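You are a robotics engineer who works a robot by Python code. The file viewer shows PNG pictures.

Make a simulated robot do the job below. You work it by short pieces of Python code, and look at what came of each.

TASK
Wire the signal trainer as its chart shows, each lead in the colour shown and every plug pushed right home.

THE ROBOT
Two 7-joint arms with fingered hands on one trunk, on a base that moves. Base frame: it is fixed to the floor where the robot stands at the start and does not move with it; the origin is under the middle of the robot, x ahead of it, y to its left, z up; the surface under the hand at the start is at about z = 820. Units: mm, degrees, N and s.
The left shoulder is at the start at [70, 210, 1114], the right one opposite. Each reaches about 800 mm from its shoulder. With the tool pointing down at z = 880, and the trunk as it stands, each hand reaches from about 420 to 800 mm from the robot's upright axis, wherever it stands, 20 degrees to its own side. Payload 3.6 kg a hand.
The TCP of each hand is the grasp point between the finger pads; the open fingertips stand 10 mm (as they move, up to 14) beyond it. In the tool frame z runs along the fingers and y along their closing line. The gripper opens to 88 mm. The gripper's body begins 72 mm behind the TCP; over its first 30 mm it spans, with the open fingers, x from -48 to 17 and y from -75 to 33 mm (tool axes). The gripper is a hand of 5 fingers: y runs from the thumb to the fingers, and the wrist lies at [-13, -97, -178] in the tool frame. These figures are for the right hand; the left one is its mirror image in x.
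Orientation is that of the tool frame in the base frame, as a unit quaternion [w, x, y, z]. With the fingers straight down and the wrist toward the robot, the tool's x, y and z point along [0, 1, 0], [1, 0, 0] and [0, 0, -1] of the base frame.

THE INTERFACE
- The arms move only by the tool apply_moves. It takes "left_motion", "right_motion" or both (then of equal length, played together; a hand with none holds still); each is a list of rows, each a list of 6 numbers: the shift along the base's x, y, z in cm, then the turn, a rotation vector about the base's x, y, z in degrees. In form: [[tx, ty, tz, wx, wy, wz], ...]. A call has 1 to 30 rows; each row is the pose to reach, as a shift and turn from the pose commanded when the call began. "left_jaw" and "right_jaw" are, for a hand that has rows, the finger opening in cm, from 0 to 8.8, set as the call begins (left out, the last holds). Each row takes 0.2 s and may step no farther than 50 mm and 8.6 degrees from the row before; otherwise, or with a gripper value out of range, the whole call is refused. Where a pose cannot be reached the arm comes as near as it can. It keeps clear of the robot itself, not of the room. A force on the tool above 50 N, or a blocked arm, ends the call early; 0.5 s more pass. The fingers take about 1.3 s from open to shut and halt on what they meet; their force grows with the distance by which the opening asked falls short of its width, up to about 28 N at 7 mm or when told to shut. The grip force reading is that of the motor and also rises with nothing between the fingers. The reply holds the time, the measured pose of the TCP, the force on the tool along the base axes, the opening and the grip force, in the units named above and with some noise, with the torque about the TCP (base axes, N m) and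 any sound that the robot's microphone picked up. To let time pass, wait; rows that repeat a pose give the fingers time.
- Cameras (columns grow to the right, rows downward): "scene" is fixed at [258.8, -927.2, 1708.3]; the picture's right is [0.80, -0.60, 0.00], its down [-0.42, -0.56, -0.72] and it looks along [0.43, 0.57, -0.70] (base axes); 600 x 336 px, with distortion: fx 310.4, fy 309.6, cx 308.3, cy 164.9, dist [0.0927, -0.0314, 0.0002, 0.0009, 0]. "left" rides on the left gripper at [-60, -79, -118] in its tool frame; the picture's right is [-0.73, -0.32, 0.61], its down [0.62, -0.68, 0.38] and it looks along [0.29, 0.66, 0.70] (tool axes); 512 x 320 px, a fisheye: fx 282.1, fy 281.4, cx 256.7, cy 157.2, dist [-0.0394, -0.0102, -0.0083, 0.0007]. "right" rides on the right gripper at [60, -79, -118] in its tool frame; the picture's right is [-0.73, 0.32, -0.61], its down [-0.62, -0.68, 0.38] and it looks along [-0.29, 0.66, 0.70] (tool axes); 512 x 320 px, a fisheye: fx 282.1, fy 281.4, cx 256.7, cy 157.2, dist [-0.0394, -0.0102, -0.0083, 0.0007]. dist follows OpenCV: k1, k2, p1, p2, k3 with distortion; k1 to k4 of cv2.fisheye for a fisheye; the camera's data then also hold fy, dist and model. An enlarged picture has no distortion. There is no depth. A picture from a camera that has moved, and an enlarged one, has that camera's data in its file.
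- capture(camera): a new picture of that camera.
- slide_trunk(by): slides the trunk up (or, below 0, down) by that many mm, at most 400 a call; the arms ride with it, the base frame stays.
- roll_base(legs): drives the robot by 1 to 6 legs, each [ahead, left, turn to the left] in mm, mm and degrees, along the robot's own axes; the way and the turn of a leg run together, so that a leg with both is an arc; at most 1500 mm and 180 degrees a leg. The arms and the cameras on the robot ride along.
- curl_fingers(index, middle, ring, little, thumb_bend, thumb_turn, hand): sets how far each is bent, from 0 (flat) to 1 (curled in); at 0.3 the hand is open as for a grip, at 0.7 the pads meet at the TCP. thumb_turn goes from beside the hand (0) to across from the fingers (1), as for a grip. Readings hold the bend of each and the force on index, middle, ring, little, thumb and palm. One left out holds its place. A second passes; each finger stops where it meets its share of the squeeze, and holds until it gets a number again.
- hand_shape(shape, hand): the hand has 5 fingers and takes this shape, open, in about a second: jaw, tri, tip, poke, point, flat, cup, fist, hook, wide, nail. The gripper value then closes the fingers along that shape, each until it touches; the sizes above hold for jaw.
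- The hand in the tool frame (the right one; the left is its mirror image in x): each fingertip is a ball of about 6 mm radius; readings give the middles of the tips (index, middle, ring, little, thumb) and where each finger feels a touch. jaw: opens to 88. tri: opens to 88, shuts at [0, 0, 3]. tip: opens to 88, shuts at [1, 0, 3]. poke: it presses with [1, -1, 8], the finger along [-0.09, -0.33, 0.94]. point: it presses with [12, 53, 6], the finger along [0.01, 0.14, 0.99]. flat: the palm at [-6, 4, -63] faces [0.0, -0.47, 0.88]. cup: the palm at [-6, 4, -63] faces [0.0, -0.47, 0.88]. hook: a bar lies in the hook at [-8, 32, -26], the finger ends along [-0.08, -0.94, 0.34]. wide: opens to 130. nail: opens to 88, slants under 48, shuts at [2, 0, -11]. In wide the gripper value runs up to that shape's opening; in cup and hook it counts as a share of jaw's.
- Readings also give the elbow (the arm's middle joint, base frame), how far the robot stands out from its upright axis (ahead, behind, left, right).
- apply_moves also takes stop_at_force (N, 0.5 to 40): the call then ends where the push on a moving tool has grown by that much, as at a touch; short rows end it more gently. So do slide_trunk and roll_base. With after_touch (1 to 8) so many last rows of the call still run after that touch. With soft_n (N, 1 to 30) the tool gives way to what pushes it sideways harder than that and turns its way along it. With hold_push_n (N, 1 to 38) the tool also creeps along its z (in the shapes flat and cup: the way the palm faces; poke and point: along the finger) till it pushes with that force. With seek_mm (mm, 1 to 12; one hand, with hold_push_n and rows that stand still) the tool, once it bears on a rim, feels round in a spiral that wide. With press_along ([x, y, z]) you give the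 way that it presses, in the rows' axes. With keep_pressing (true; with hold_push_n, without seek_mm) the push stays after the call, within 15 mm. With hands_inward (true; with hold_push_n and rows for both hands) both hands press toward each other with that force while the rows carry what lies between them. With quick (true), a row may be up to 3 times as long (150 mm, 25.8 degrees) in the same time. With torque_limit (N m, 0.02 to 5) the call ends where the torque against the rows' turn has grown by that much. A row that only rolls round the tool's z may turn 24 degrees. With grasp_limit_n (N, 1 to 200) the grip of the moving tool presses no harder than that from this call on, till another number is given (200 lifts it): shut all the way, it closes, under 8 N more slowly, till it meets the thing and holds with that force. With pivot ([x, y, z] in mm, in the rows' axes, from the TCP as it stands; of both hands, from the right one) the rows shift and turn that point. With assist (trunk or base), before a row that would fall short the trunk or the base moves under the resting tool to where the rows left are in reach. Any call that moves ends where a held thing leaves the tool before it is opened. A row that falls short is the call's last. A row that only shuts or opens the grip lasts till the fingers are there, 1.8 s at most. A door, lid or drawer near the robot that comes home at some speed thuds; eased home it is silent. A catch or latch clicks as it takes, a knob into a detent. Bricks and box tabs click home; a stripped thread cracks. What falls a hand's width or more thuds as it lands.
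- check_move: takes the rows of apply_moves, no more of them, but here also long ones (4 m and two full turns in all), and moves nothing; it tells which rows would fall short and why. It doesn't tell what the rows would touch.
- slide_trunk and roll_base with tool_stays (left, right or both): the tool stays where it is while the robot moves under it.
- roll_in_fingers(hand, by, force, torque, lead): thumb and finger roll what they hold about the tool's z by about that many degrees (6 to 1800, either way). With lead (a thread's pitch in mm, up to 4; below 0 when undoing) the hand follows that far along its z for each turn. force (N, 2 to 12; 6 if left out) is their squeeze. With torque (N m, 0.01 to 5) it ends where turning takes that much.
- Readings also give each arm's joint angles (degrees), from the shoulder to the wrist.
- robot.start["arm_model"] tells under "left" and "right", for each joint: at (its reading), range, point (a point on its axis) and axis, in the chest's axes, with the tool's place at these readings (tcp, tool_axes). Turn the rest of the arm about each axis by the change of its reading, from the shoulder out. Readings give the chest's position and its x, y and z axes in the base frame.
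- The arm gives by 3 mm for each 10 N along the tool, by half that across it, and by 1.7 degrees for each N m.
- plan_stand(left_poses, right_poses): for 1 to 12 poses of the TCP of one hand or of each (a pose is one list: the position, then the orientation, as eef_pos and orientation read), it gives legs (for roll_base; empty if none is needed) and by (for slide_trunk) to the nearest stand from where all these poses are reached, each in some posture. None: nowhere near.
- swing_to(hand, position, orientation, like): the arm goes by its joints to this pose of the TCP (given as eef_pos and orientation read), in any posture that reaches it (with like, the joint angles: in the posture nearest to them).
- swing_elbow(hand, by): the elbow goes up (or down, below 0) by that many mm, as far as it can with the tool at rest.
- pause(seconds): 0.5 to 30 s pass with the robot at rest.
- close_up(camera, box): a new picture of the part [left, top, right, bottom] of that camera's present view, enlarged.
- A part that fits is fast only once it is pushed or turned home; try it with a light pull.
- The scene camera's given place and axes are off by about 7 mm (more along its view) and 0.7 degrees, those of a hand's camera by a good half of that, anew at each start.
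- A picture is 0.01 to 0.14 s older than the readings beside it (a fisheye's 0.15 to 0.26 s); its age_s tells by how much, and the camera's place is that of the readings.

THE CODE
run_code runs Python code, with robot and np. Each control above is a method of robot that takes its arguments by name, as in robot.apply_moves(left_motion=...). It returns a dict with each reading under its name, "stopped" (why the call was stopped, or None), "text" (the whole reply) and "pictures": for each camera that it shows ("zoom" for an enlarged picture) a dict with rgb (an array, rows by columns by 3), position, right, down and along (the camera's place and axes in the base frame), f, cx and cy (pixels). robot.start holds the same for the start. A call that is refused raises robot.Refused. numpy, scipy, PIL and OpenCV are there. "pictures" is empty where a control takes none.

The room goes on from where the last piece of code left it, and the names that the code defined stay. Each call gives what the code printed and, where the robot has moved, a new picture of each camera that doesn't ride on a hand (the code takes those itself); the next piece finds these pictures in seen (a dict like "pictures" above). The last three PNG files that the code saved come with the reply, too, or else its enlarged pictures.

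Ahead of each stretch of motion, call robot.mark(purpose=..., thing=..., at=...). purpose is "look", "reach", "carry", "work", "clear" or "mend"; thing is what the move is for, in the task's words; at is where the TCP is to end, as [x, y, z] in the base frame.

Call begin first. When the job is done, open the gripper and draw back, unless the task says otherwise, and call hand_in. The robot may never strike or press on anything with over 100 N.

Request:
begin()

```text
The code runs in /workdir/runs/start0.
time: 0.0
left_eef_pos: [541.5, 66.1, 1194.9]
left_orientation: [-0.001, 0.707, 0.707, 0.0]
left_contact_force: [1.4, -0.2, 0.2]
left_moment: [-0.03, 0.0, -0.03]
left_width: 87.7
left_finger_force: 0.1
left_shape: jaw
left_bend: [0.3, 0.3, 0.3, 0.3, 0.3, 0.97]
left_finger forces: [0.1, 0.0, 0.0, 0.1, 0.0, 0.0]
left_fingertips: [[-5.4, 48.6, 1.3], [8.4, 50.2, 2.5], [22.8, 50.1, -0.3], [36.5, 47.9, -15.9], [0.6, -50.3, 1.9]]
left_joint angles: [133.5, 25.7, -102.2, 88.0, 96.2, -80.9, 61.1]
left_elbow: [286.8, 318.9, 1308.1]
right_eef_pos: [467.6, -324.3, 1179.6]
right_orientation: [-0.002, 0.707, 0.707, 0.001]
right_contact_force: [0.5, 0.1, 0.2]
right_moment: [-0.01, 0.0, 0.0]
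right_width: 87.6
right_finger_force: 0.1
right_shape: jaw
right_bend: [0.3, 0.3, 0.3, 0.3, 0.3, 0.97]
right_finger forces: [0.1, 0.0, 0.0, 0.1, 0.0, 0.0]
right_fingertips: [[4.8, 49.4, 1.8], [-9.0, 50.4, 3.4], [-22.5, 49.7, 0.2], [-35.6, 47.7, -16.1], [-0.4, -49.9, 1.2]]
right_joint angles: [-4.1, 124.0, 28.3, 106.3, 110.6, -66.9, 31.9]
right_elbow: [106.6, -456.3, 1295.3]
trunk travel left (down, up): [-650.0, 290.0]
robot x, y, heading: [-5.4, 1.1, 0.0]
stands out: [605.0, 267.0, 387.0, 536.0]
chest position: [2.4, -1.4, 1114.8]
chest axes: [[1.0, 0.0, -0.0023], [0.0, 1.0, 0.0009], [0.0023, -0.0009, 1.0]]
at 0 s; pictures: scene
```

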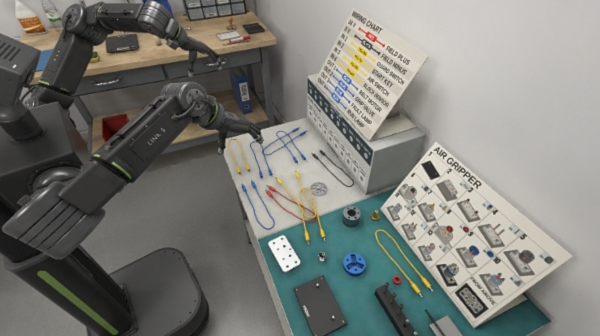

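```python
from PIL import Image
import json
print(robot.start.keys())
print(robot.start['arm_model'])
def save(p,name):
    Image.fromarray(np.asarray(p['rgb']).astype(np.uint8)).save(name)
r=robot.close_up(camera='scene',box=[310,0,440,145]); 
print(r.keys(), r['pictures'].keys())
p=r['pictures']['zoom']; print({k:v for k,v in p.items() if k!='rgb'}, p['rgb'].shape)
save(p,'chart.png')
r=robot.close_up(camera='scene',box=[215,110,375,255]); save(r['pictures']['zoom'],'leads.png')
r=robot.close_up(camera='scene',box=[295,70,395,200]); save(r['pictures']['zoom'],'panel.png')
```

```text
dict_keys(['stopped', 'text', 'time', 'left_eef_pos', 'left_orientation', 'left_contact_force', 'left_moment', 'left_width', 'left_finger_force', 'left_shape', 'left_bend', 'left_finger forces', 'left_fingertips', 'left_joint angles', 'left_elbow', 'right_eef_pos', 'right_orientation', 'right_contact_force', 'right_moment', 'right_width', 'right_finger_force', 'right_shape', 'right_bend', 'right_finger forces', 'right_fingertips', 'right_joint angles', 'right_elbow', 'trunk travel left (down, up)', 'robot x, y, heading', 'stands out', 'chest position', 'chest axes', 'pictures', 'arm_model'])
{'left': {'at': [133.45, 25.74, -102.16, 87.95, 96.15, -80.87, 61.11], 'range': [[-66.0, 170.0], [-23.0, 147.0], [-147.0, 147.0], [2.0, 144.0], [-164.0, 164.0], [-81.0, 81.0], [-172.0, 172.0]], 'point': [[67.4, 143.4, 0.2], [67.4, 211.3, 0.1], [127.4, 251.3, 57.2], [280.7, 319.0, 194.6], [343.6, 252.1, 227.7], [437.8, 80.9, 260.0], [471.1, 80.8, 216.2]], 'axis': [[0.0, -1.0, 0.0009], [-0.6894, 0.0006, 0.7243], [-0.6525, -0.4348, -0.6207], [0.6077, 0.1891, -0.7713], [-0.4758, 0.8643, -0.1629], [-0.6973, -0.4836, -0.529], [-0.6047, 0.0007, 0.7964]], 'slides': [False, False, False, False, False, False, False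], 'tcp': [535.3, 68.1, 82.5], 'tool_axes': [[0.0001, 1.0, -0.0008], [1.0, -0.0001, 0.0036], [0.0036, -0.0008, -1.0]]}, 'right': {'at': [-4.13, 124.02, 28.26, 106.3, 110.63, -66.93, 31.93], 'range': [[-66.0, 170.0], [-23.0, 147.0], [-147.0, 147.0], [2.0, 144.0], [-164.0, 164.0], [-81.0, 81.0], [-172.0, 172.0]], 'point': [[67.4, -141.4, 0.4], [67.4, -209.3, 0.5], [71.0, -285.5, 51.9], [105.7, -455.7, 181.5], [194.2, -431.3, 214.7], [364.3, -334.9, 246.3], [397.5, -334.9, 202.5]], 'axis': [[0.0, -1.0, 0.0009], [-0.9976, 0.0001, 0.0697], [0.039, -0.8284, 0.5588], [-0.4213, 0.4935, 0.7609], [0.8587, 0.4869, 0.1597], [0.4215, -0.8483, 0.3204], [0.6047, -0.0004, -0.7964]], 'slides': [False, False, False, False, False, False, False], 'tcp': [461.8, -322.4, 68.9], 'tool_axes': [[-0.0003, 1.0, -0.0007], [1.0, 0.0003, 0.0037], [0.0037, -0.0007, -1.0]]}}
dict_keys(['stopped', 'text', '2.34 times; it has an f, cx and cy of its own', 'pictures']) dict_keys(['zoom'])
{'position': array([ 258.8, -927.2, 1708.3]), 'right': array([ 0.803, -0.596,  0.   ]), 'down': array([-0.4166, -0.5612, -0.7152]), 'along': array([ 0.4263,  0.5743, -0.6989]), 'f': 725.3, 'cx': 146.7, 'cy': 377.6, 'age_s': 0.053} (332, 600, 3)
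at 0 s; pictures: chart.png, leads.png, panel.png
```

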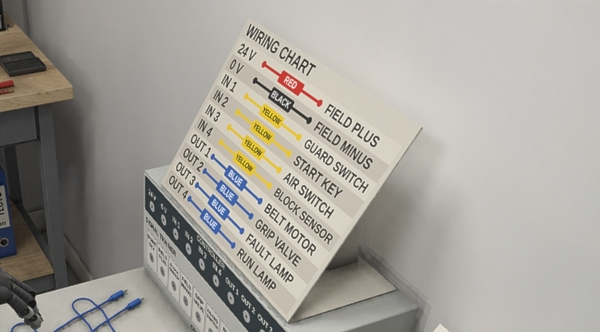

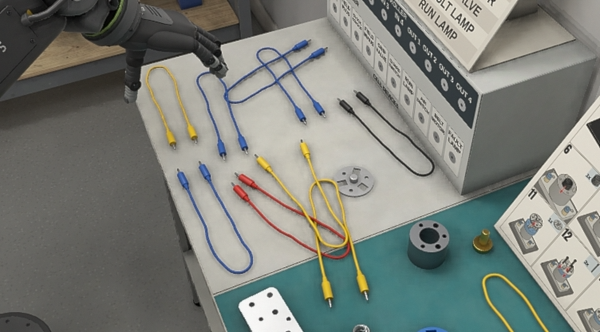

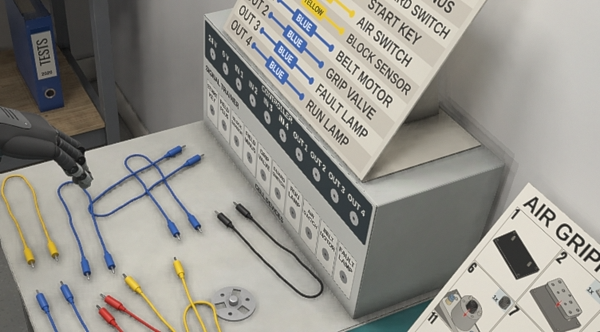

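```python
for c in ['left','right']:
    r=robot.capture(camera=c); p=r['pictures'][c]; print({k:v for k,v in p.items() if k!='rgb'}); 
    Image.fromarray(p['rgb']).resize((1024,640),Image.LANCZOS).save(c+'.png')
r=robot.close_up(camera='scene',box=[200,90,500,336]); save(r['pictures']['zoom'],'bench.png')
```

```text
{'position': array([ 461.8,    6.2, 1311.1]), 'right': array([-0.3239, -0.7256, -0.6072]), 'down': array([-0.6814,  0.6241, -0.3823]), 'along': array([ 0.6564,  0.2899, -0.6966]), 'f': 282.1, 'cx': 256.7, 'cy': 157.2, 'fy': 281.4, 'dist': array([-0.0394, -0.0102, -0.0083,  0.0007]), 'model': 'fisheye', 'age_s': 0.186}
{'position': array([ 388.7, -264.9, 1297.8]), 'right': array([ 0.3231, -0.7266,  0.6063]), 'down': array([-0.6807, -0.6235, -0.3845]), 'along': array([ 0.6575, -0.2885, -0.6961]), 'f': 282.1, 'cx': 256.7, 'cy': 157.2, 'fy': 281.4, 'dist': array([-0.0394, -0.0102, -0.0083,  0.0007]), 'model': 'fisheye', 'age_s': 0.246}
at 0 s; pictures: left.png, right.png, bench.png
```

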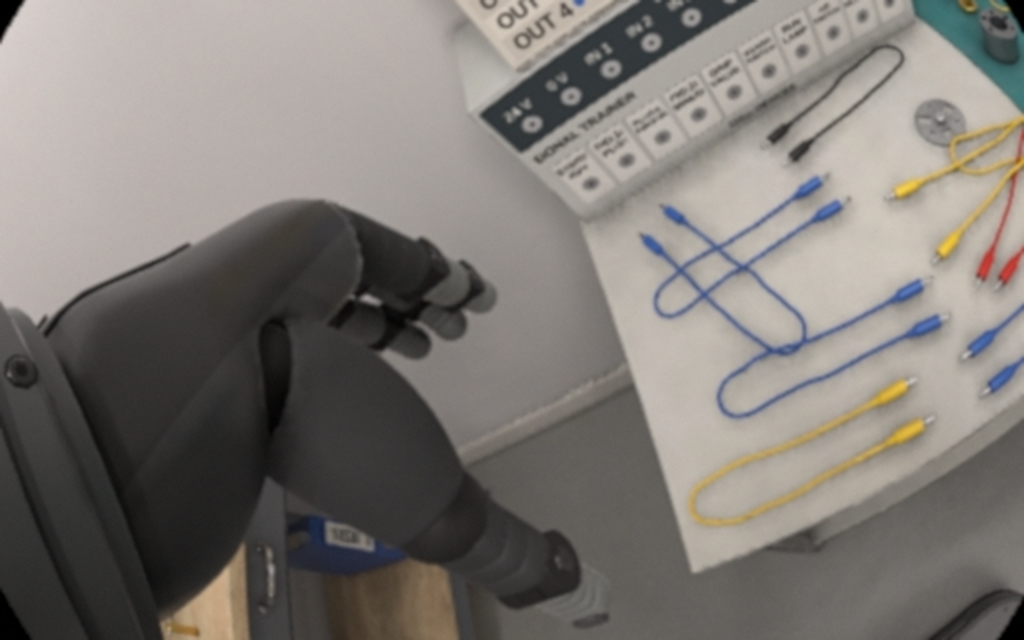

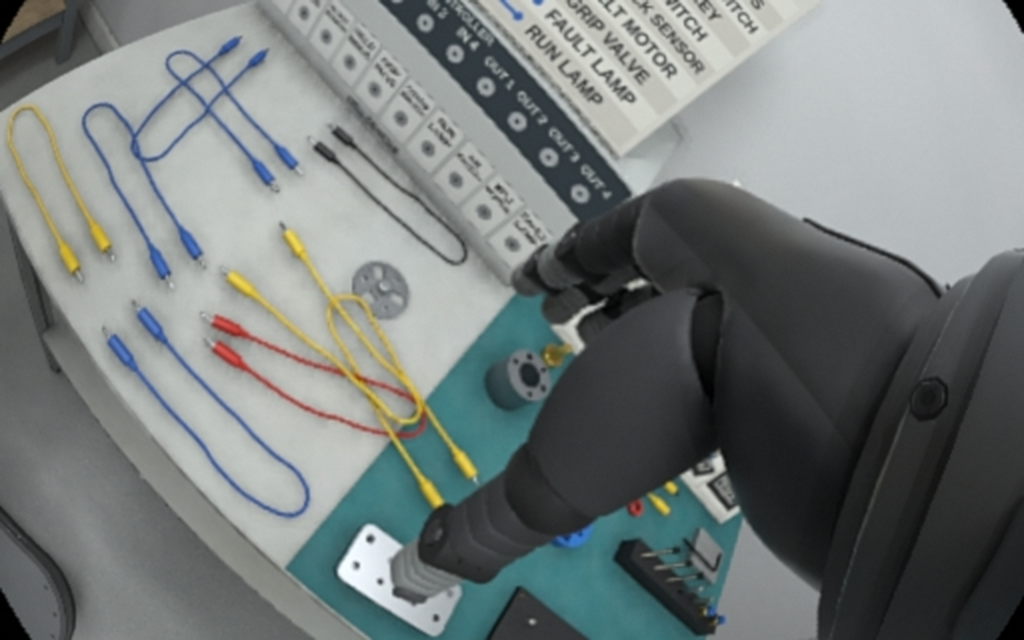

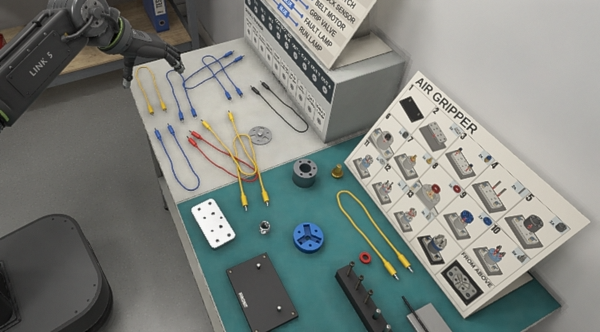

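```python
P={}
def zoom(cam,box,name):
    r=robot.close_up(camera=cam,box=box); p=r['pictures']['zoom']; P[name]=p; save(p,name+'.png'); 
    print(name,p['rgb'].shape,{k:v for k,v in p.items() if k!='rgb'})
    return p
zoom('left',[230,0,360,115],'L1');zoom('left',[340,0,470,80],'L2');zoom('right',[160,0,330,150],'R1')
```

```text
L1 (512, 512, 3) {'position': array([ 461.8,    6.2, 1311.1]), 'right': array([-0.3239, -0.7256, -0.6072]), 'down': array([-0.6814,  0.6241, -0.3823]), 'along': array([ 0.6564,  0.2899, -0.6966]), 'f': 925.0, 'cx': 99.9, 'cy': 640.2, 'age_s': 0.186}
L2 (512, 512, 3) {'position': array([ 461.8,    6.2, 1311.1]), 'right': array([-0.3239, -0.7256, -0.6072]), 'down': array([-0.6814,  0.6241, -0.3823]), 'along': array([ 0.6564,  0.2899, -0.6966]), 'f': 551.8, 'cx': -174.0, 'cy': 589.7, 'age_s': 0.186}
R1 (512, 512, 3) {'position': array([ 388.7, -264.9, 1297.8]), 'right': array([ 0.3231, -0.7266,  0.6063]), 'down': array([-0.6807, -0.6235, -0.3845]), 'along': array([ 0.6575, -0.2885, -0.6961]), 'f': 711.9, 'cx': 294.1, 'cy': 504.8, 'age_s': 0.246}
at 0 s; pictures: L1.png, L2.png, R1.png
```

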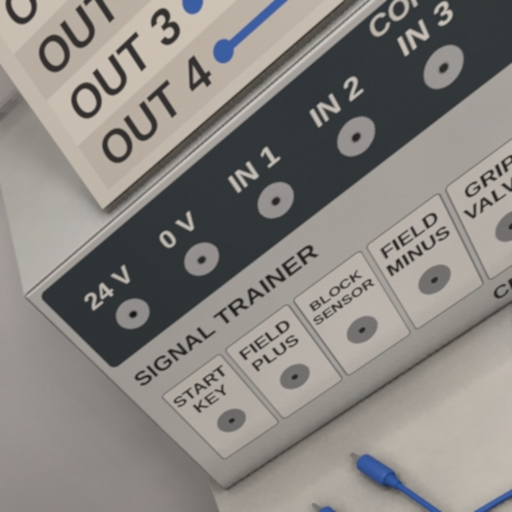

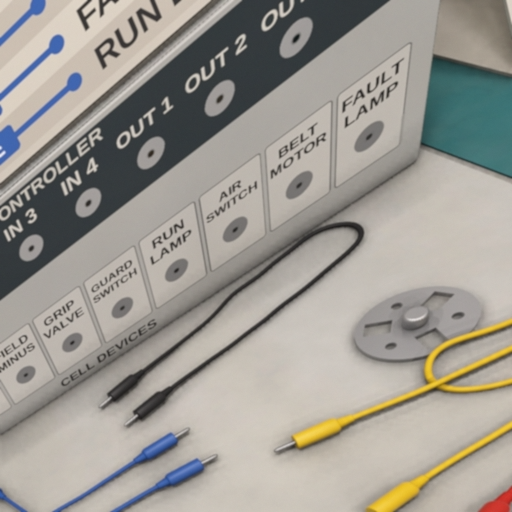

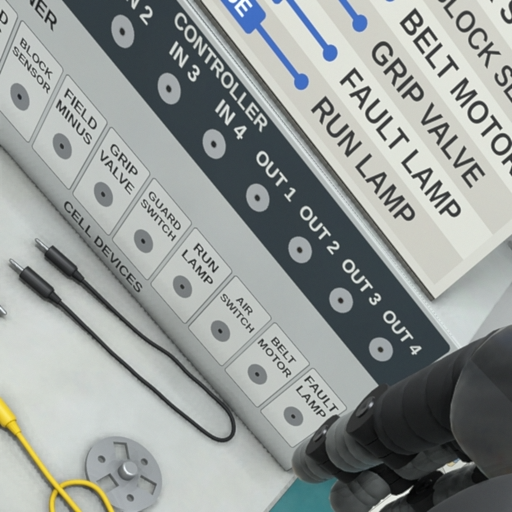

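```python
zoom('scene',[315,5,430,140],'S_chart')
zoom('scene',[298,75,378,130],'S1');zoom('scene',[318,125,398,195],'S2')
```

```text
S_chart (332, 600, 3) {'position': array([ 258.8, -927.2, 1708.3]), 'right': array([ 0.803, -0.596,  0.   ]), 'down': array([-0.4166, -0.5612, -0.7152]), 'along': array([ 0.4263,  0.5743, -0.6989]), 'f': 778.3, 'cx': 141.4, 'cy': 393.6, 'age_s': 0.053}
S1 (332, 600, 3) {'position': array([ 258.8, -927.2, 1708.3]), 'right': array([ 0.803, -0.596,  0.   ]), 'down': array([-0.4166, -0.5612, -0.7152]), 'along': array([ 0.4263,  0.5743, -0.6989]), 'f': 1882.7, 'cx': 121.2, 'cy': 542.8, 'age_s': 0.053}
S2 (332, 600, 3) {'position': array([ 258.8, -927.2, 1708.3]), 'right': array([ 0.803, -0.596,  0.   ]), 'down': array([-0.4166, -0.5612, -0.7152]), 'along': array([ 0.4263,  0.5743, -0.6989]), 'f': 1469.0, 'cx': 66.5, 'cy': 189.0, 'age_s': 0.053}
at 0 s; pictures: S_chart.png, S1.png, S2.png
```

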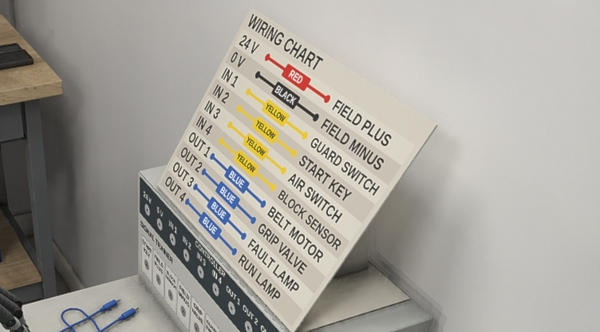

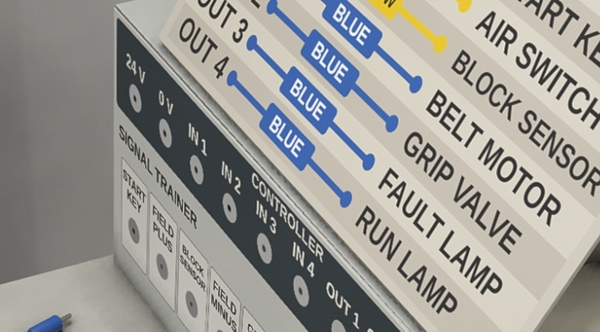

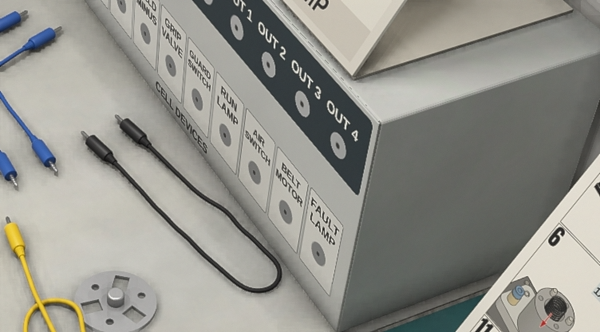

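```python
import cv2
from scipy.optimize import least_squares
from scipy.spatial.transform import Rotation as Rot
np.set_printoptions(precision=2,suppress=True,linewidth=150)
def Rm(p):
    M=np.array([p['right'],p['down'],p['along']]).T
    U,_,V=np.linalg.svd(M); return U@V
def ray(p,uv):
    x=(uv[0]-p['cx'])/p['f']; y=(uv[1]-p['cy'])/p.get('fy',p['f'])
    if 'dist' in p:
        K=np.array([[p['f'],0,p['cx']],[0,p['fy'],p['cy']],[0,0,1]])
        if p.get('model')=='fisheye':
            x,y=cv2.fisheye.undistortPoints(np.array([[uv]],float),K,np.array(p['dist']))[0,0]
        else:
            x,y=cv2.undistortPoints(np.array([[uv]],float),K,np.array(p['dist']))[0,0]
    d=Rm(p)@np.array([x,y,1.]); return np.array(p['position'],float),d/np.linalg.norm(d)
def proj(p,X):
    X=np.atleast_2d(X); c=(X-np.array(p['position']))@Rm(p)
    if 'dist' in p:
        K=np.array([[p['f'],0,p['cx']],[0,p['fy'],p['cy']],[0,0,1]])
        if p.get('model')=='fisheye':
            return cv2.fisheye.projectPoints(c[:,None,:].astype(float),np.zeros(3),np.zeros(3),K,np.array(p['dist']))[0][:,0]
        return cv2.projectPoints(c.astype(float),np.zeros(3),np.zeros(3),K,np.array(p['dist']))[0][:,0]
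    return np.c_[p['cx']+p['f']*c[:,0]/c[:,2],p['cy']+p['f']*c[:,1]/c[:,2]]
def tri(obs):
    A=np.zeros((3,3));b=np.zeros(3);rs=[]
    for p,uv in obs:
        o,d=ray(p,uv);M=np.eye(3)-np.outer(d,d);A+=M;b+=M@o;rs.append((o,M))
    X=np.linalg.solve(A,b);return X,[round(float(np.linalg.norm(M@(X-o))),1) for o,M in rs]
def onz(p,uv,z):
    o,d=ray(p,uv);return o+d*(z-o[2])/d[2]
def dot(p,uv,r=4):
    g=p['rgb'].astype(float).mean(2);u,v=int(round(uv[0])),int(round(uv[1]))
    for _ in range(2):
        w=g[v-r:v+r+1,u-r:u+r+1];m=np.clip((np.median(w)+w.min())/2+8-w,0,None)
        yy,xx=np.mgrid[v-r:v+r+1,u-r:u+r+1];c=np.array([(m*xx).sum(),(m*yy).sum()])/m.sum();u,v=int(round(c[0])),int(round(c[1]))
    return c
O={'L1':{'T0':(133,314),'T1':(201,259),'T2':(275,201),'T3':(356,137),'T4':(443,68),'B0':(231,420),'B1':(294,376),'B2':(362,329),'B3':(434,280)},
'L2':{'T4':(31,247),'T5':(88,203),'T6':(150,153),'T7':(219,99),'T8':(296,38),'B3':(26,374),'B4':(72,342),'B5':(122,307),'B6':(176,270),'B7':(235,229),'B8':(299,185),'B9':(369,136)},
'R1':{'T3':(122,32),'T4':(168,88),'T5':(214,143),'T6':(257,197),'T7':(300,249),'T8':(341,300),'T9':(381,349),'B2':(20,96),'B3':(62,145),'B4':(103,194),'B5':(143,240),'B6':(182,286),'B7':(220,330),'B8':(257,374),'B9':(293,416)},
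'S1':{'T0':(135,99),'T1':(165,133),'T2':(196,170),'T3':(229,208),'T4':(264,248),'T5':(302,290),'B0':(134,232),'B1':(162,267),'B2':(192,304)},
'S2':{'T6':(237,28),'T7':(268,64),'T8':(302,104),'T9':(338,146),'B4':(171,65),'B5':(197,99),'B6':(225,135),'B7':(254,172),'B8':(285,212),'B9':(318,253)}}
O={k:{n:dot(P[k],uv,3) for n,uv in v.items()} for k,v in O.items()}
for n in [a+str(i) for a in 'TB' for i in range(10)]:
    obs=[(P[k],v[n]) for k,v in O.items() if n in v]
    print(n,*tri(obs),[k for k,v in O.items() if n in v])
zoom('left',[310,80,490,220],'L3');zoom('left',[335,170,490,275],'L4');zoom('right',[40,100,250,270],'R2')
```

```text
T0 [981.24  33.31 976.89] [6.9, 6.9] ['L1', 'S1']
T1 [968.76 -18.26 978.45] [6.9, 6.9] ['L1', 'S1']
T2 [956.37 -69.47 980.  ] [6.9, 6.9] ['L1', 'S1']
T3 [ 942.7  -113.87  982.38] [9.6, 10.8, 8.5] ['L1', 'R1', 'S1']
T4 [ 927.54 -166.28  983.97] [6.4, 6.4, 11.9, 10.3] ['L1', 'L2', 'R1', 'S1']
T5 [ 920.33 -214.33  983.77] [9.6, 10.1, 7.9] ['L2', 'R1', 'S1']
T6 [ 909.24 -264.15  984.43] [9.5, 9.7, 7.6] ['L2', 'R1', 'S2']
T7 [ 898.45 -313.82  984.93] [9.4, 9.4, 7.2] ['L2', 'R1', 'S2']
T8 [ 887.74 -363.36  985.38] [9.4, 9.1, 6.8] ['L2', 'R1', 'S2']
T9 [ 892.03 -407.76  976.91] [0.0, 0.0] ['R1', 'S2']
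B0 [978.15  33.   860.62] [9.0, 9.0] ['L1', 'S1']
B1 [965.77 -18.24 862.53] [9.0, 9.0] ['L1', 'S1']
B2 [952.03 -62.97 865.23] [10.9, 11.1, 10.4] ['L1', 'R1', 'S1']
B3 [ 903.96 -112.23  891.53] [1.2, 1.3, 2.5] ['L1', 'L2', 'R1']
B4 [ 929.51 -163.62  867.21] [10.6, 10.3, 9.7] ['L2', 'R1', 'S2']
B5 [ 918.69 -213.55  867.84] [10.6, 9.9, 9.3] ['L2', 'R1', 'S2']
B6 [ 907.96 -263.37  868.46] [10.5, 9.7, 8.9] ['L2', 'R1', 'S2']
B7 [ 897.23 -312.86  869.15] [10.3, 9.3, 8.5] ['L2', 'R1', 'S2']
B8 [ 886.6  -362.31  869.73] [10.3, 9.2, 8.1] ['L2', 'R1', 'S2']
B9 [ 876.12 -411.74  870.14] [10.2, 9.0, 7.6] ['L2', 'R1', 'S2']
L3 (512, 512, 3) {'position': array([ 461.8,    6.2, 1311.1]), 'right': array([-0.32, -0.73, -0.61]), 'down': array([-0.68,  0.62, -0.38]), 'along': array([ 0.66,  0.29, -0.7 ]), 'f': 495.6, 'cx': -95.2, 'cy': 276.1, 'age_s': 0.186}
L4 (512, 512, 3) {'position': array([ 461.8,    6.2, 1311.1]), 'right': array([-0.32, -0.73, -0.61]), 'down': array([-0.68,  0.62, -0.38]), 'along': array([ 0.66,  0.29, -0.7 ]), 'f': 490.8, 'cx': -140.6, 'cy': 79.2, 'age_s': 0.186}
R2 (512, 512, 3) {'position': array([ 388.7, -264.9, 1297.8]), 'right': array([ 0.32, -0.73,  0.61]), 'down': array([-0.68, -0.62, -0.38]), 'along': array([ 0.66, -0.29, -0.7 ]), 'f': 462.5, 'cx': 522.7, 'cy': 183.1, 'age_s': 0.246}
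at 0 s; pictures: L3.png, L4.png, R2.png
```

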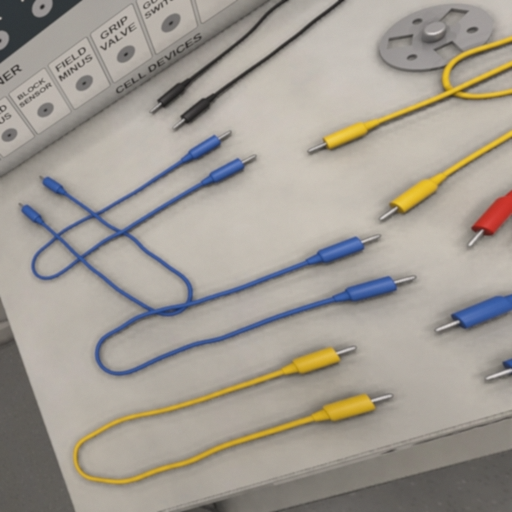

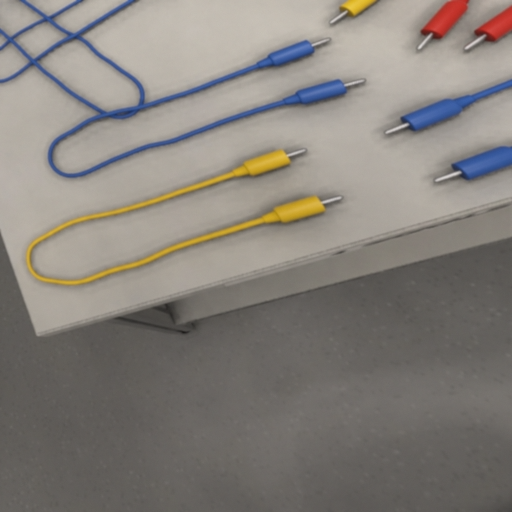

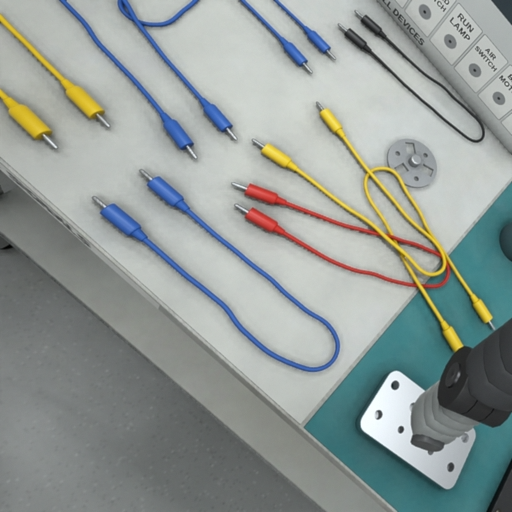

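```python
zoom('scene',[222,122,322,177],'S3');zoom('scene',[230,160,340,222],'S4');zoom('scene',[265,195,375,256],'S5')
```

```text
S3 (332, 600, 3) {'position': array([ 258.8, -927.2, 1708.3]), 'right': array([ 0.8, -0.6,  0. ]), 'down': array([-0.42, -0.56, -0.72]), 'along': array([ 0.43,  0.57, -0.7 ]), 'f': 1871.5, 'cx': 517.2, 'cy': 258.8, 'age_s': 0.053}
S4 (332, 600, 3) {'position': array([ 258.8, -927.2, 1708.3]), 'right': array([ 0.8, -0.6,  0. ]), 'down': array([-0.42, -0.56, -0.72]), 'along': array([ 0.43,  0.57, -0.7 ]), 'f': 1662.1, 'cx': 423.7, 'cy': 26.2, 'age_s': 0.053}
S5 (332, 600, 3) {'position': array([ 258.8, -927.2, 1708.3]), 'right': array([ 0.8, -0.6,  0. ]), 'down': array([-0.42, -0.56, -0.72]), 'along': array([ 0.43,  0.57, -0.7 ]), 'f': 1699.7, 'cx': 236.5, 'cy': -164.5, 'age_s': 0.053}
at 0 s; pictures: S3.png, S4.png, S5.png
```

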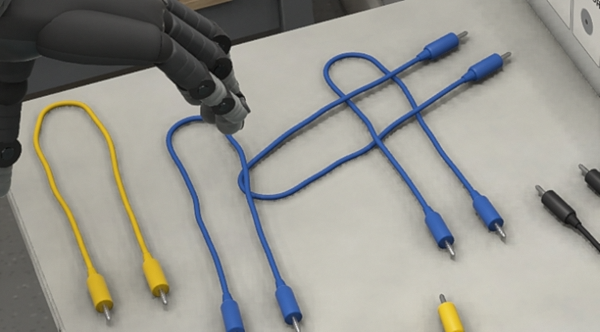

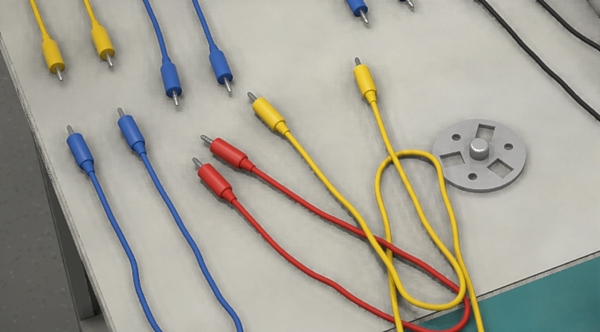

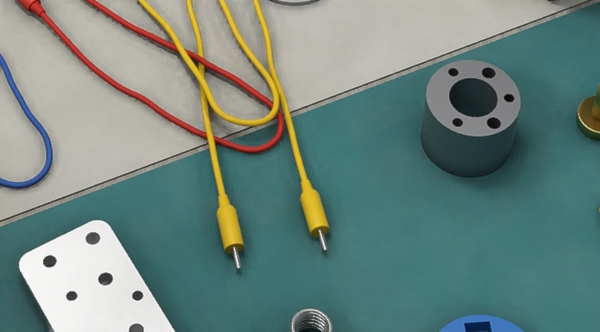

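```python
zoom('right',[20,10,160,150],'R3');zoom('right',[130,110,260,260],'R4');zoom('left',[420,10,512,150],'L5')
```

```text
R3 (512, 512, 3) {'position': array([ 388.7, -264.9, 1297.8]), 'right': array([ 0.32, -0.73,  0.61]), 'down': array([-0.68, -0.62, -0.38]), 'along': array([ 0.66, -0.29, -0.7 ]), 'f': 442.1, 'cx': 670.4, 'cy': 470.7, 'age_s': 0.246}
R4 (512, 512, 3) {'position': array([ 388.7, -264.9, 1297.8]), 'right': array([ 0.32, -0.73,  0.61]), 'down': array([-0.68, -0.62, -0.38]), 'along': array([ 0.66, -0.29, -0.7 ]), 'f': 846.7, 'cx': 469.2, 'cy': 155.6, 'age_s': 0.246}
L5 (512, 512, 3) {'position': array([ 461.8,    6.2, 1311.1]), 'right': array([-0.32, -0.73, -0.61]), 'down': array([-0.68,  0.62, -0.38]), 'along': array([ 0.66,  0.29, -0.7 ]), 'f': 242.0, 'cx': -7.4, 'cy': 518.9, 'age_s': 0.186}
at 0 s; pictures: R3.png, R4.png, L5.png
```

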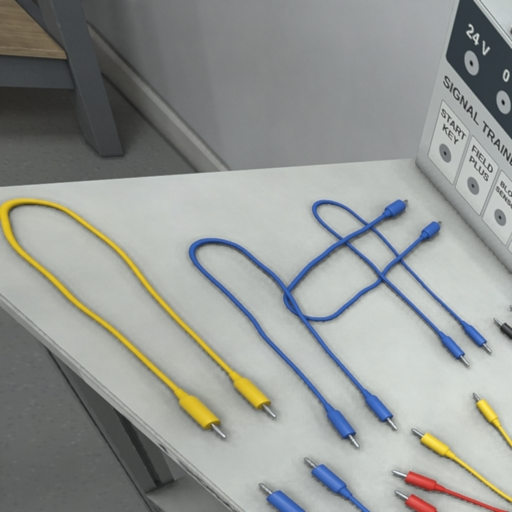

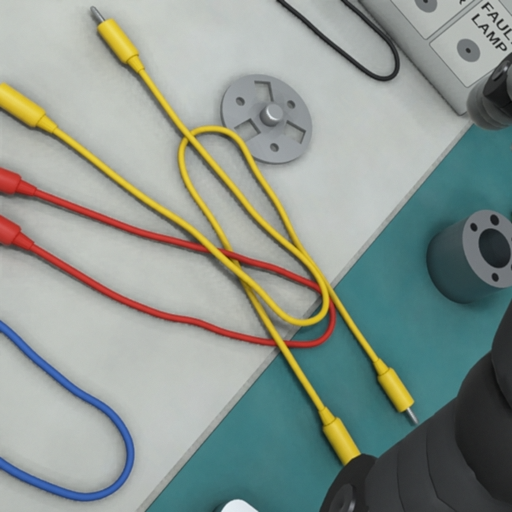

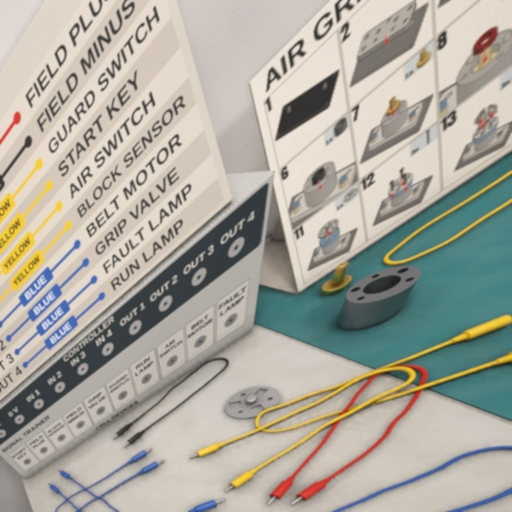

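```python
O['R3']={n:dot(P['R3'],uv,3) for n,uv in {'T0':(472,62),'B0':(446,152),'B1':(473,185),'B2':(500,216),'T1':(503,102)}.items()}
T={'L3':dict(Y1a=(391,397),Y1b=(355,348),B1a=(414,278),B1b=(379,236),B3a=(256,157),B3b=(230,132),B2a=(21,205),B2b=(42,179),Ka=(175,128),Kb=(153,112),Y2b=(309,151),Y2a=(381,219),Rb=(470,246),B4b=(437,331),B4a=(487,379)),
'L4':dict(Y1a=(341,198),Y1b=(305,150),B1a=(364,81),B1b=(330,40),B4b=(387,133),B4a=(435,181),Rb=(419,48),Ra=(466,49),Y2a=(332,23)),
'R2':dict(Y1a=(57,148),Y1b=(108,126),B1a=(196,158),B1b=(236,139),B3a=(311,72),B3b=(334,57),Ka=(339,25),Kb=(356,11),Y2b=(317,102),Y2a=(253,140),Rb=(233,184),Ra=(235,206),B4b=(140,171),B4a=(94,198),Y3b=(495,330)),
'S3':dict(Y1a=(109,320),Y1b=(166,303),B2a=(466,34),B2b=(510,54),B3a=(453,255),B3b=(504,237),Ka=(537,186),Kb=(580,166),Y2b=(441,295)),
'S4':dict(Y1a=(61,79),Y1b=(111,65),B1a=(177,104),B1b=(230,92),B4a=(69,126),B4b=(120,109),Ra=(194,158),Rb=(202,136),Y2a=(249,93),Y2b=(357,58)),
'S5':dict(Y3a=(238,268),Y3b=(325,250)),
'R3':dict(Y1a=(226,437),Y1b=(275,417),B1a=(357,446),B1b=(396,430),B3a=(468,365),B3b=(490,353),B2a=(407,201),B2b=(440,222)),
'R4':dict(Y2b=(93,8),Y3b=(415,423))}
tips=sorted({n for v in T.values() for n in v})
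def corr(p,c):
    q=dict(p);M=Rm(p);M2=M@Rot.from_rotvec(np.radians(c[3:])).as_matrix()
    q['position']=np.array(p['position'])+M@c[:3];q['right'],q['down'],q['along']=M2.T;return q
def sock(g,n):
    # g: x0,y0,yaw,pitch,zT,zB,offB
    a=np.radians(g[2]);u=np.array([np.sin(a),-np.cos(a),0]);nn=np.array([np.cos(a),np.sin(a),0]);i=int(n[1])
    return np.array([g[0],g[1],g[4] if n[0]=='T' else g[5]])+u*g[3]*(i-4.5)+(nn*g[6]+u*g[7] if n[0]=='B' else 0)
def res(x):
    C={'L':x[0:6],'R':x[6:12],'S':x[12:18]};g=x[18:26];zt=x[26];X=x[27:].reshape(-1,3)
    r=[C['L']/np.array([2.5]*3+[.25]*3),C['R']/np.array([2.5]*3+[.25]*3),C['S']/np.array([4,4,7]+[.45]*3),(X[:,2]-zt)/1.0]
    for k,v in O.items():
        q=corr(P[k],C[k[0]])
        for n,uv in v.items(): r.append((proj(q,sock(g,n))[0]-uv)/0.7)
    for k,v in T.items():
        q=corr(P[k],C[k[0]])
        for n,uv in v.items(): r.append((proj(q,X[tips.index(n)])[0]-uv)/1.5)
    return np.concatenate(r)
X0=np.array([[onz(P[k],v[n],827) for k,v in T.items() if n in v][0] for n in tips])
x0=np.r_[np.zeros(18),920,-190,-12,50,985,870,0,0,827,X0.ravel()]
s=least_squares(res,x0,loss='soft_l1');x=s.x
print(x[:18].reshape(3,6),x[18:27],np.sqrt(np.mean(s.fun**2)))
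cov=np.linalg.inv(s.jac.T@s.jac);print(np.sqrt(np.diag(cov))[:27])
for n,X in zip(tips,x[27:].reshape(-1,3)):print(n,X)
```

```text
[[ 0.82 -0.97  3.89 -0.01 -0.26 -0.26]
 [ 0.1   0.83 -1.17 -0.56  0.27 -0.02]
 [-2.81 -3.32 -5.56 -0.38 -0.72 -0.9 ]] [ 910.3  -187.31  -10.93   49.87  989.46  874.7    -0.4     0.12  825.73] 0.39913047631245463
[2.28 2.25 2.88 0.17 0.2  0.2  2.06 2.13 2.38 0.24 0.19 0.15 4.02 3.12 7.   0.1  0.19 0.24 5.12 2.67 0.22 0.42 4.07 4.86 0.52 0.22 5.05]
B1a [ 584.94 -158.9   825.8 ]
B1b [ 623.06 -169.66  825.33]
B2a [887.94  26.39 825.56]
B2b [900.9  -13.02 825.47]
B3a [ 744.7  -167.94  825.46]
B3b [ 783.26 -173.24  825.38]
B4a [ 511.13 -133.64  825.95]
B4b [ 548.43 -139.34  825.86]
Ka [ 830.51 -146.7   825.95]
Kb [ 868.04 -146.88  825.91]
Ra [ 568.81 -211.94  826.04]
Rb [ 584.24 -196.97  826.  ]
Y1a [527.92 -88.23 825.5 ]
Y1b [564.87 -96.5  825.77]
Y2a [ 633.04 -180.28  825.96]
Y2b [ 717.22 -195.59  825.78]
Y3a [ 567.8  -493.43  825.73]
Y3b [ 617.04 -513.42  825.59]
at 0 s; pictures: none, as the robot has not moved
```

```python
CAL={'L':x[0:6].copy(),'R':x[6:12].copy(),'S':x[12:18].copy()};G=x[18:26].copy();TIP=dict(zip(tips,x[27:].reshape(-1,3).copy()))
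def grab(cam,box):
    return robot.close_up(camera=cam,box=box)['pictures']['zoom']
def ortho(ps,xr,yr,z,s=1.5,grid=50):
    xs=np.arange(xr[1],xr[0],-1/s);ys=np.arange(yr[1],yr[0],-1/s)
    XX,YY=np.meshgrid(xs,ys,indexing='ij');W=np.c_[XX.ravel(),YY.ravel(),np.full(XX.size,z)]
    out=np.zeros(XX.shape+(3,),np.uint8);best=np.full(XX.shape,-1.)
    for q in ps:
        uv=proj(q,W).reshape(XX.shape+(2,)).astype(np.float32);h,w=q['rgb'].shape[:2]
        m=np.minimum(np.minimum(uv[...,0],w-1-uv[...,0]),np.minimum(uv[...,1],h-1-uv[...,1]))
        im=cv2.remap(np.ascontiguousarray(q['rgb']),uv[...,0],uv[...,1],cv2.INTER_CUBIC);k=(m>best)&(m>0);out[k]=im[k];best[k]=m[k]
    if grid:
        for gx in range(int(np.ceil(xr[0]/grid))*grid,int(xr[1])+1,grid):
            r_=int(round((xr[1]-gx)*s));cv2.line(out,(0,r_),(12,r_),(255,0,255),1);cv2.putText(out,str(gx),(14,r_+4),0,0.4,(255,0,255),1)
            for gy in range(int(np.ceil(yr[0]/grid))*grid,int(yr[1])+1,grid):
                c_=int(round((yr[1]-gy)*s));cv2.drawMarker(out,(c_,r_),(255,0,255),cv2.MARKER_CROSS,5,1)
        for gy in range(int(np.ceil(yr[0]/grid))*grid,int(yr[1])+1,grid):
            c_=int(round((yr[1]-gy)*s));cv2.putText(out,str(gy),(c_-14,12),0,0.4,(255,0,255),1)
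    return out
def scene_tiles():
    return [corr(grab('scene',[u,v,u+100,v+55]),CAL['S']) for u in (215,290,365) for v in (110,155,200,245)]
ST=scene_tiles()
Image.fromarray(ortho(ST,(450,1000),(-850,150),824,1.4)).save('top.png')
```

```text
at 0 s; pictures: top.png
```

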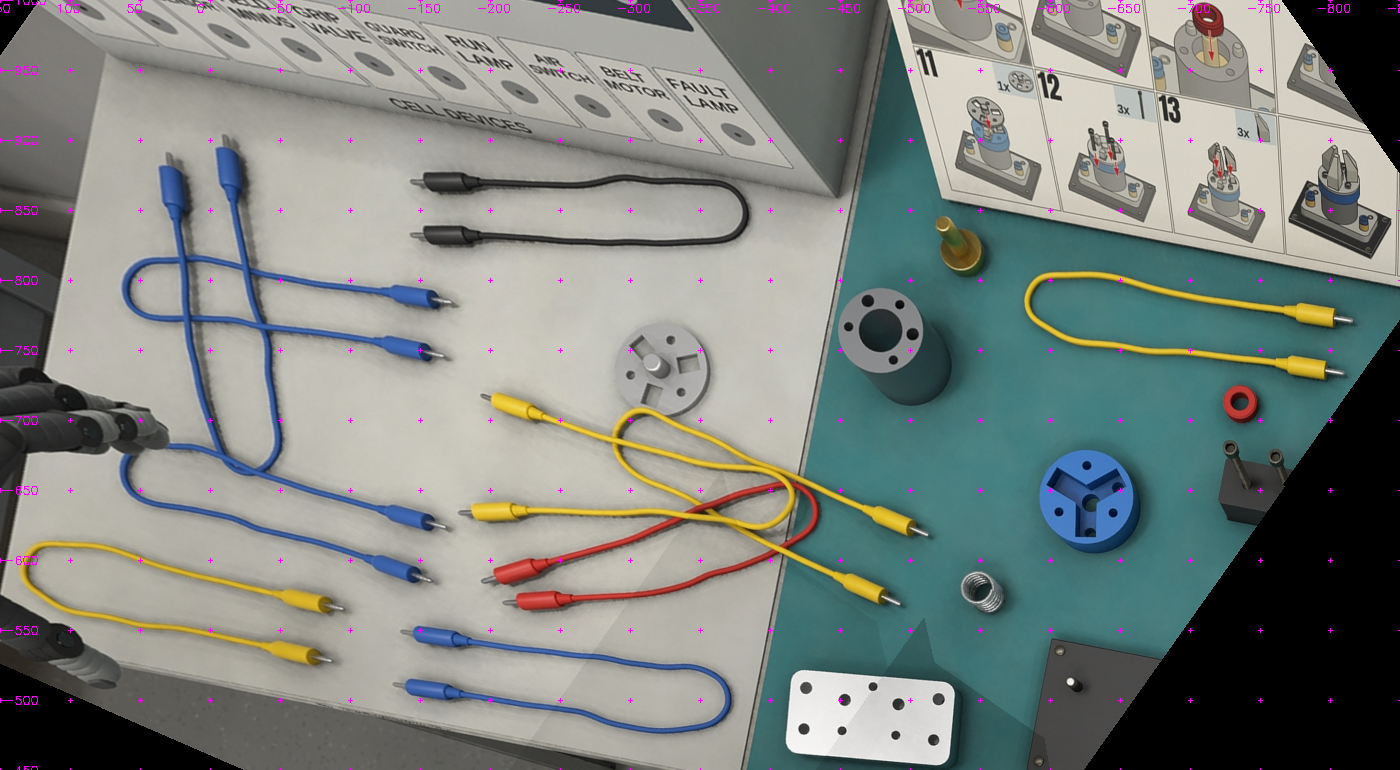

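```python
zoom('scene',[165,75,275,160],'H1');zoom('scene',[130,0,240,85],'H2');zoom('scene',[60,190,330,336],'H3')
for m in ['apply_moves','check_move','swing_to','plan_stand','roll_base','hand_shape','curl_fingers','mark']:
    import inspect
    try: print(m,inspect.signature(getattr(robot,m)))
    except Exception as e: print(m,e)
```

```text
H1 (332, 600, 3) {'position': array([ 258.8, -927.2, 1708.3]), 'right': array([ 0.8, -0.6,  0. ]), 'down': array([-0.42, -0.56, -0.72]), 'along': array([ 0.43,  0.57, -0.7 ]), 'f': 1218.0, 'cx': 641.5, 'cy': 350.8, 'age_s': 0.053}
H2 (332, 600, 3) {'position': array([ 258.8, -927.2, 1708.3]), 'right': array([ 0.8, -0.6,  0. ]), 'down': array([-0.42, -0.56, -0.72]), 'along': array([ 0.43,  0.57, -0.7 ]), 'f': 1235.7, 'cx': 777.7, 'cy': 641.9, 'age_s': 0.053}
H3 (332, 600, 3) {'position': array([ 258.8, -927.2, 1708.3]), 'right': array([ 0.8, -0.6,  0. ]), 'down': array([-0.42, -0.56, -0.72]), 'along': array([ 0.43,  0.57, -0.7 ]), 'f': 716.2, 'cx': 549.8, 'cy': -55.0, 'age_s': 0.053}
apply_moves (**given)
check_move (**given)
swing_to (**given)
plan_stand (**given)
roll_base (**given)
hand_shape (**given)
curl_fingers (**given)
mark (**given)
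at 0 s; pictures: H1.png, H2.png, H3.png
```

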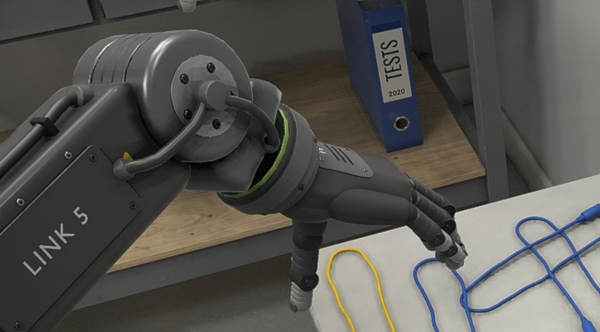

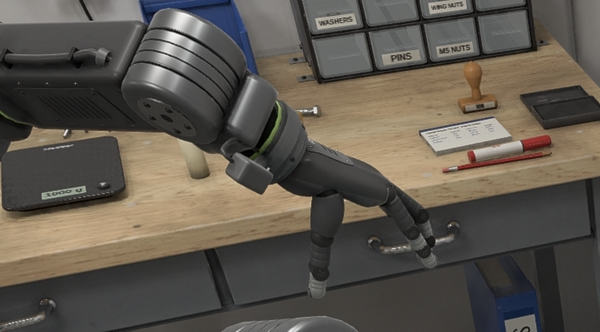

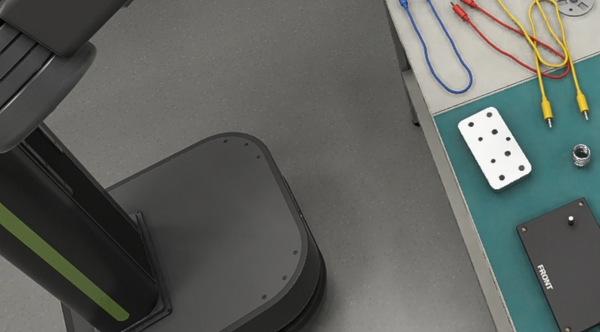

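```python
q=corr(P['H3'],CAL['S'])
for nm,uv in dict(front1=(268,150),front2=(308,240),frontmid=(285,185),leftside=(160,162),rightside=(262,318),col=(143,215),col2=(168,300)).items():
    print(nm,[onz(q,uv,z)[:2].round(0) for z in (150,200,250,300)])
print('leg foot',onz(q,(417,123),0))
print('edge',onz(q,(385,5),819),onz(q,(430,112),819),onz(q,(518,325),819))
q=corr(P['L4'],CAL['L']);print('corner',onz(q,(38,330),819),'foot',onz(q,(188,330),0))
q=corr(P['H2'],CAL['S']); print(proj(q,P['L1']['position']))
Lq=corr(P['L1'],CAL['L']);Sq=corr(P['S1'],CAL['S']);Rq=corr(P['R1'],CAL['R']);S2q=corr(P['S2'],CAL['S'])
print('panel top left',tri([(Lq,(25,295)),(Sq,(114,6))]),'bottom left',tri([(Lq,(228,488)),(Sq,(114,258))]))
print('chart bottom left',tri([(Lq,(107,203)),(Sq,(160,45))]),'chart bottom right',tri([(Rq,(435,295)),(S2q,(353,76))]))
print('chart top right',tri([(corr(P['S_chart'],CAL['S']),(435,125)),(corr({**robot.capture(camera='right')['pictures']['right']},CAL['R']),(414,-2))]))
```

```text
front1 [array([215., 179.]), array([216., 144.]), array([218., 108.]), array([219.,  73.])]
front2 [array([210., -84.]), array([ 211., -111.]), array([ 213., -138.]), array([ 214., -165.])]
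frontmid [array([216.,  69.]), array([217.,  37.]), array([218.,   5.]), array([219., -27.])]
leftside [array([ -5., 296.]), array([  3., 257.]), array([ 12., 218.]), array([ 20., 179.])]
rightside [array([  73., -182.]), array([  78., -205.]), array([  84., -229.]), array([  90., -253.])]
col [array([-70., 184.]), array([-60., 149.]), array([-49., 113.]), array([-39.,  78.])]
col2 [array([-74., -35.]), array([-63., -64.]), array([-53., -92.]), array([ -42., -121.])]
leg foot [569.62 129.73   0.  ]
edge [ 480.59 -149.12  819.  ] [ 443.33 -369.77  819.  ] [ 389.41 -679.11  819.  ]
corner [549.72 158.34 819.  ] foot [561.48 130.87   0.  ]
[[268.93 188.93]]
panel top left (array([ 960.63,   69.75, 1043.43]), [0.1, 0.1]) bottom left (array([958.26,  67.69, 824.45]), [1.4, 1.4])
chart bottom left (array([ 952.41,    2.74, 1048.68]), [1.9, 1.9]) chart bottom right (array([ 876.25, -403.49, 1049.41]), [1.3, 1.3])
chart top right (array([1015.43, -432.14, 1316.49]), [6.3, 6.3])
at 0 s; pictures: none, as the robot has not moved
```

```python
AM=robot.start['arm_model']
def unit(v): v=np.array(v,float); return v/np.linalg.norm(v)
def rv(ax,ang): 
    k=np.asarray(ax,float);K=np.array([[0,-k[2],k[1]],[k[2],0,-k[0]],[-k[1],k[0],0]]);return np.eye(3)+np.sin(ang)*K+(1-np.cos(ang))*K@K
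class Arm:
    def __init__(s,h):
        m=AM[h];s.h=h;s.q0=np.array(m['at']);s.lim=np.array(m['range']);s.pt=np.array(m['point']);s.ax=np.array([unit(a) for a in m['axis']]);s.tcp=np.array(m['tcp'])
        U,_,V=np.linalg.svd(np.array(m['tool_axes']).T);s.R0=U@V;s.S=s.pt[1];s.W=s.pt[5];s.wt=s.R0.T@(s.W-s.tcp)
        s.q4=np.arange(s.lim[3,0],s.lim[3,1]+.1,.5);s.W4=np.array([s.pt[3]+rv(s.ax[3],np.radians(a-s.q0[3]))@(s.W-s.pt[3]) for a in s.q4]);s.d4=np.linalg.norm(s.W4-s.S,axis=1)
    def fk(s,q):
        R=np.eye(3);t=np.zeros(3);pts=[]
        for i in range(7):
            pts.append(R@s.pt[i]+t);Ri=rv(s.ax[i],np.radians(q[i]-s.q0[i]));t=t+R@(s.pt[i]-Ri@s.pt[i]);R=R@Ri
        return R@s.tcp+t,R@s.R0,np.array(pts)
    def dec(s,R,i):
        a,b,c=s.ax[i:i+3];t=R@c;out=[]
        A=a@c-(a@b)*(b@c);B=a@np.cross(b,c);Cc=a@t-(a@b)*(b@c);r=np.hypot(A,B)
        if abs(Cc)>r: return out
        for sg in (1,-1):
            t2=np.arctan2(B,A)+sg*np.arccos(Cc/r);v=rv(b,t2)@c
            t1=np.arctan2(a@np.cross(v,t),v@t-(a@v)*(a@t));R3=(rv(a,t1)@rv(b,t2)).T@R
            t3=np.arctan2(c@np.cross(b,R3@b),b@R3@b-(c@b)**2)
            q=s.q0[i:i+3]+np.degrees([t1,t2,t3]);mid=s.lim[i:i+3].mean(1);q=(q-mid+180)%360-180+mid;out.append(q)
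        return out
    def ik(s,p,R,step=10,margin=0):
        W=p+R@s.wt;d=np.linalg.norm(W-s.S);k=np.argmax(s.d4)
        if d>s.d4[k] or d<s.d4[-1]: return []
        q4=np.interp(-d,-s.d4[k:],s.q4[k:]);R4=rv(s.ax[3],np.radians(q4-s.q0[3]));v=unit(s.pt[3]+R4@(s.W-s.pt[3])-s.S);w=unit(W-s.S)
        cr=np.cross(v,w);Ra=rv(unit(cr),np.arctan2(np.linalg.norm(cr),v@w));out=[]
        for psi in np.radians(np.arange(0,360,step)):
            R123=rv(w,psi)@Ra;E=s.S+R123@(s.pt[3]-s.S)
            for qa in s.dec(R123,0):
                if (qa<s.lim[:3,0]+margin).any() or (qa>s.lim[:3,1]-margin).any(): continue
                for qb in s.dec((R123@R4).T@R@s.R0.T,4):
                    q=np.r_[qa,q4,qb];m=np.minimum(q-s.lim[:,0],s.lim[:,1]-q).min()
                    if m>margin: out.append((m,q,E,W))
        return out
ARM={h:Arm(h) for h in ('left','right')}
def quatR(q): return Rot.from_quat([q[1],q[2],q[3],q[0]]).as_matrix()
def Rquat(R): q=Rot.from_matrix(R).as_quat();return [float(q[3]),float(q[0]),float(q[1]),float(q[2])]
st=robot.start
for h in ARM:
    A=ARM[h];p,R,_=A.fk(st[h+'_joint angles']);print(h,A.wt,A.d4.max(),np.array(st['chest position'])+np.array(st['chest axes']).T@p,st[h+'_eef_pos'])
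    so=A.ik(p,R,5);print(len(so),min(so,key=lambda a:abs(a[1]-A.q0).sum())[1])
Image.fromarray(ortho(ST,(470,920),(-300,60),826,3.0,50)).save('top2.png')
```

```text
left [  12.65  -96.86 -177.86] 600.759643665587 [ 537.47   66.41 1195.99] [541.5, 66.1, 1194.9]
20 [ 133.46   25.71 -102.15   88.     96.16  -80.93   61.1 ]
right [ -12.6   -96.85 -177.75] 600.8112963795792 [ 464.44 -323.79 1182.8 ] [467.6, -324.3, 1179.6]
30 [ -4.07 124.03  28.24 106.3  110.63 -66.86  31.88]
at 0 s; pictures: top2.png
```

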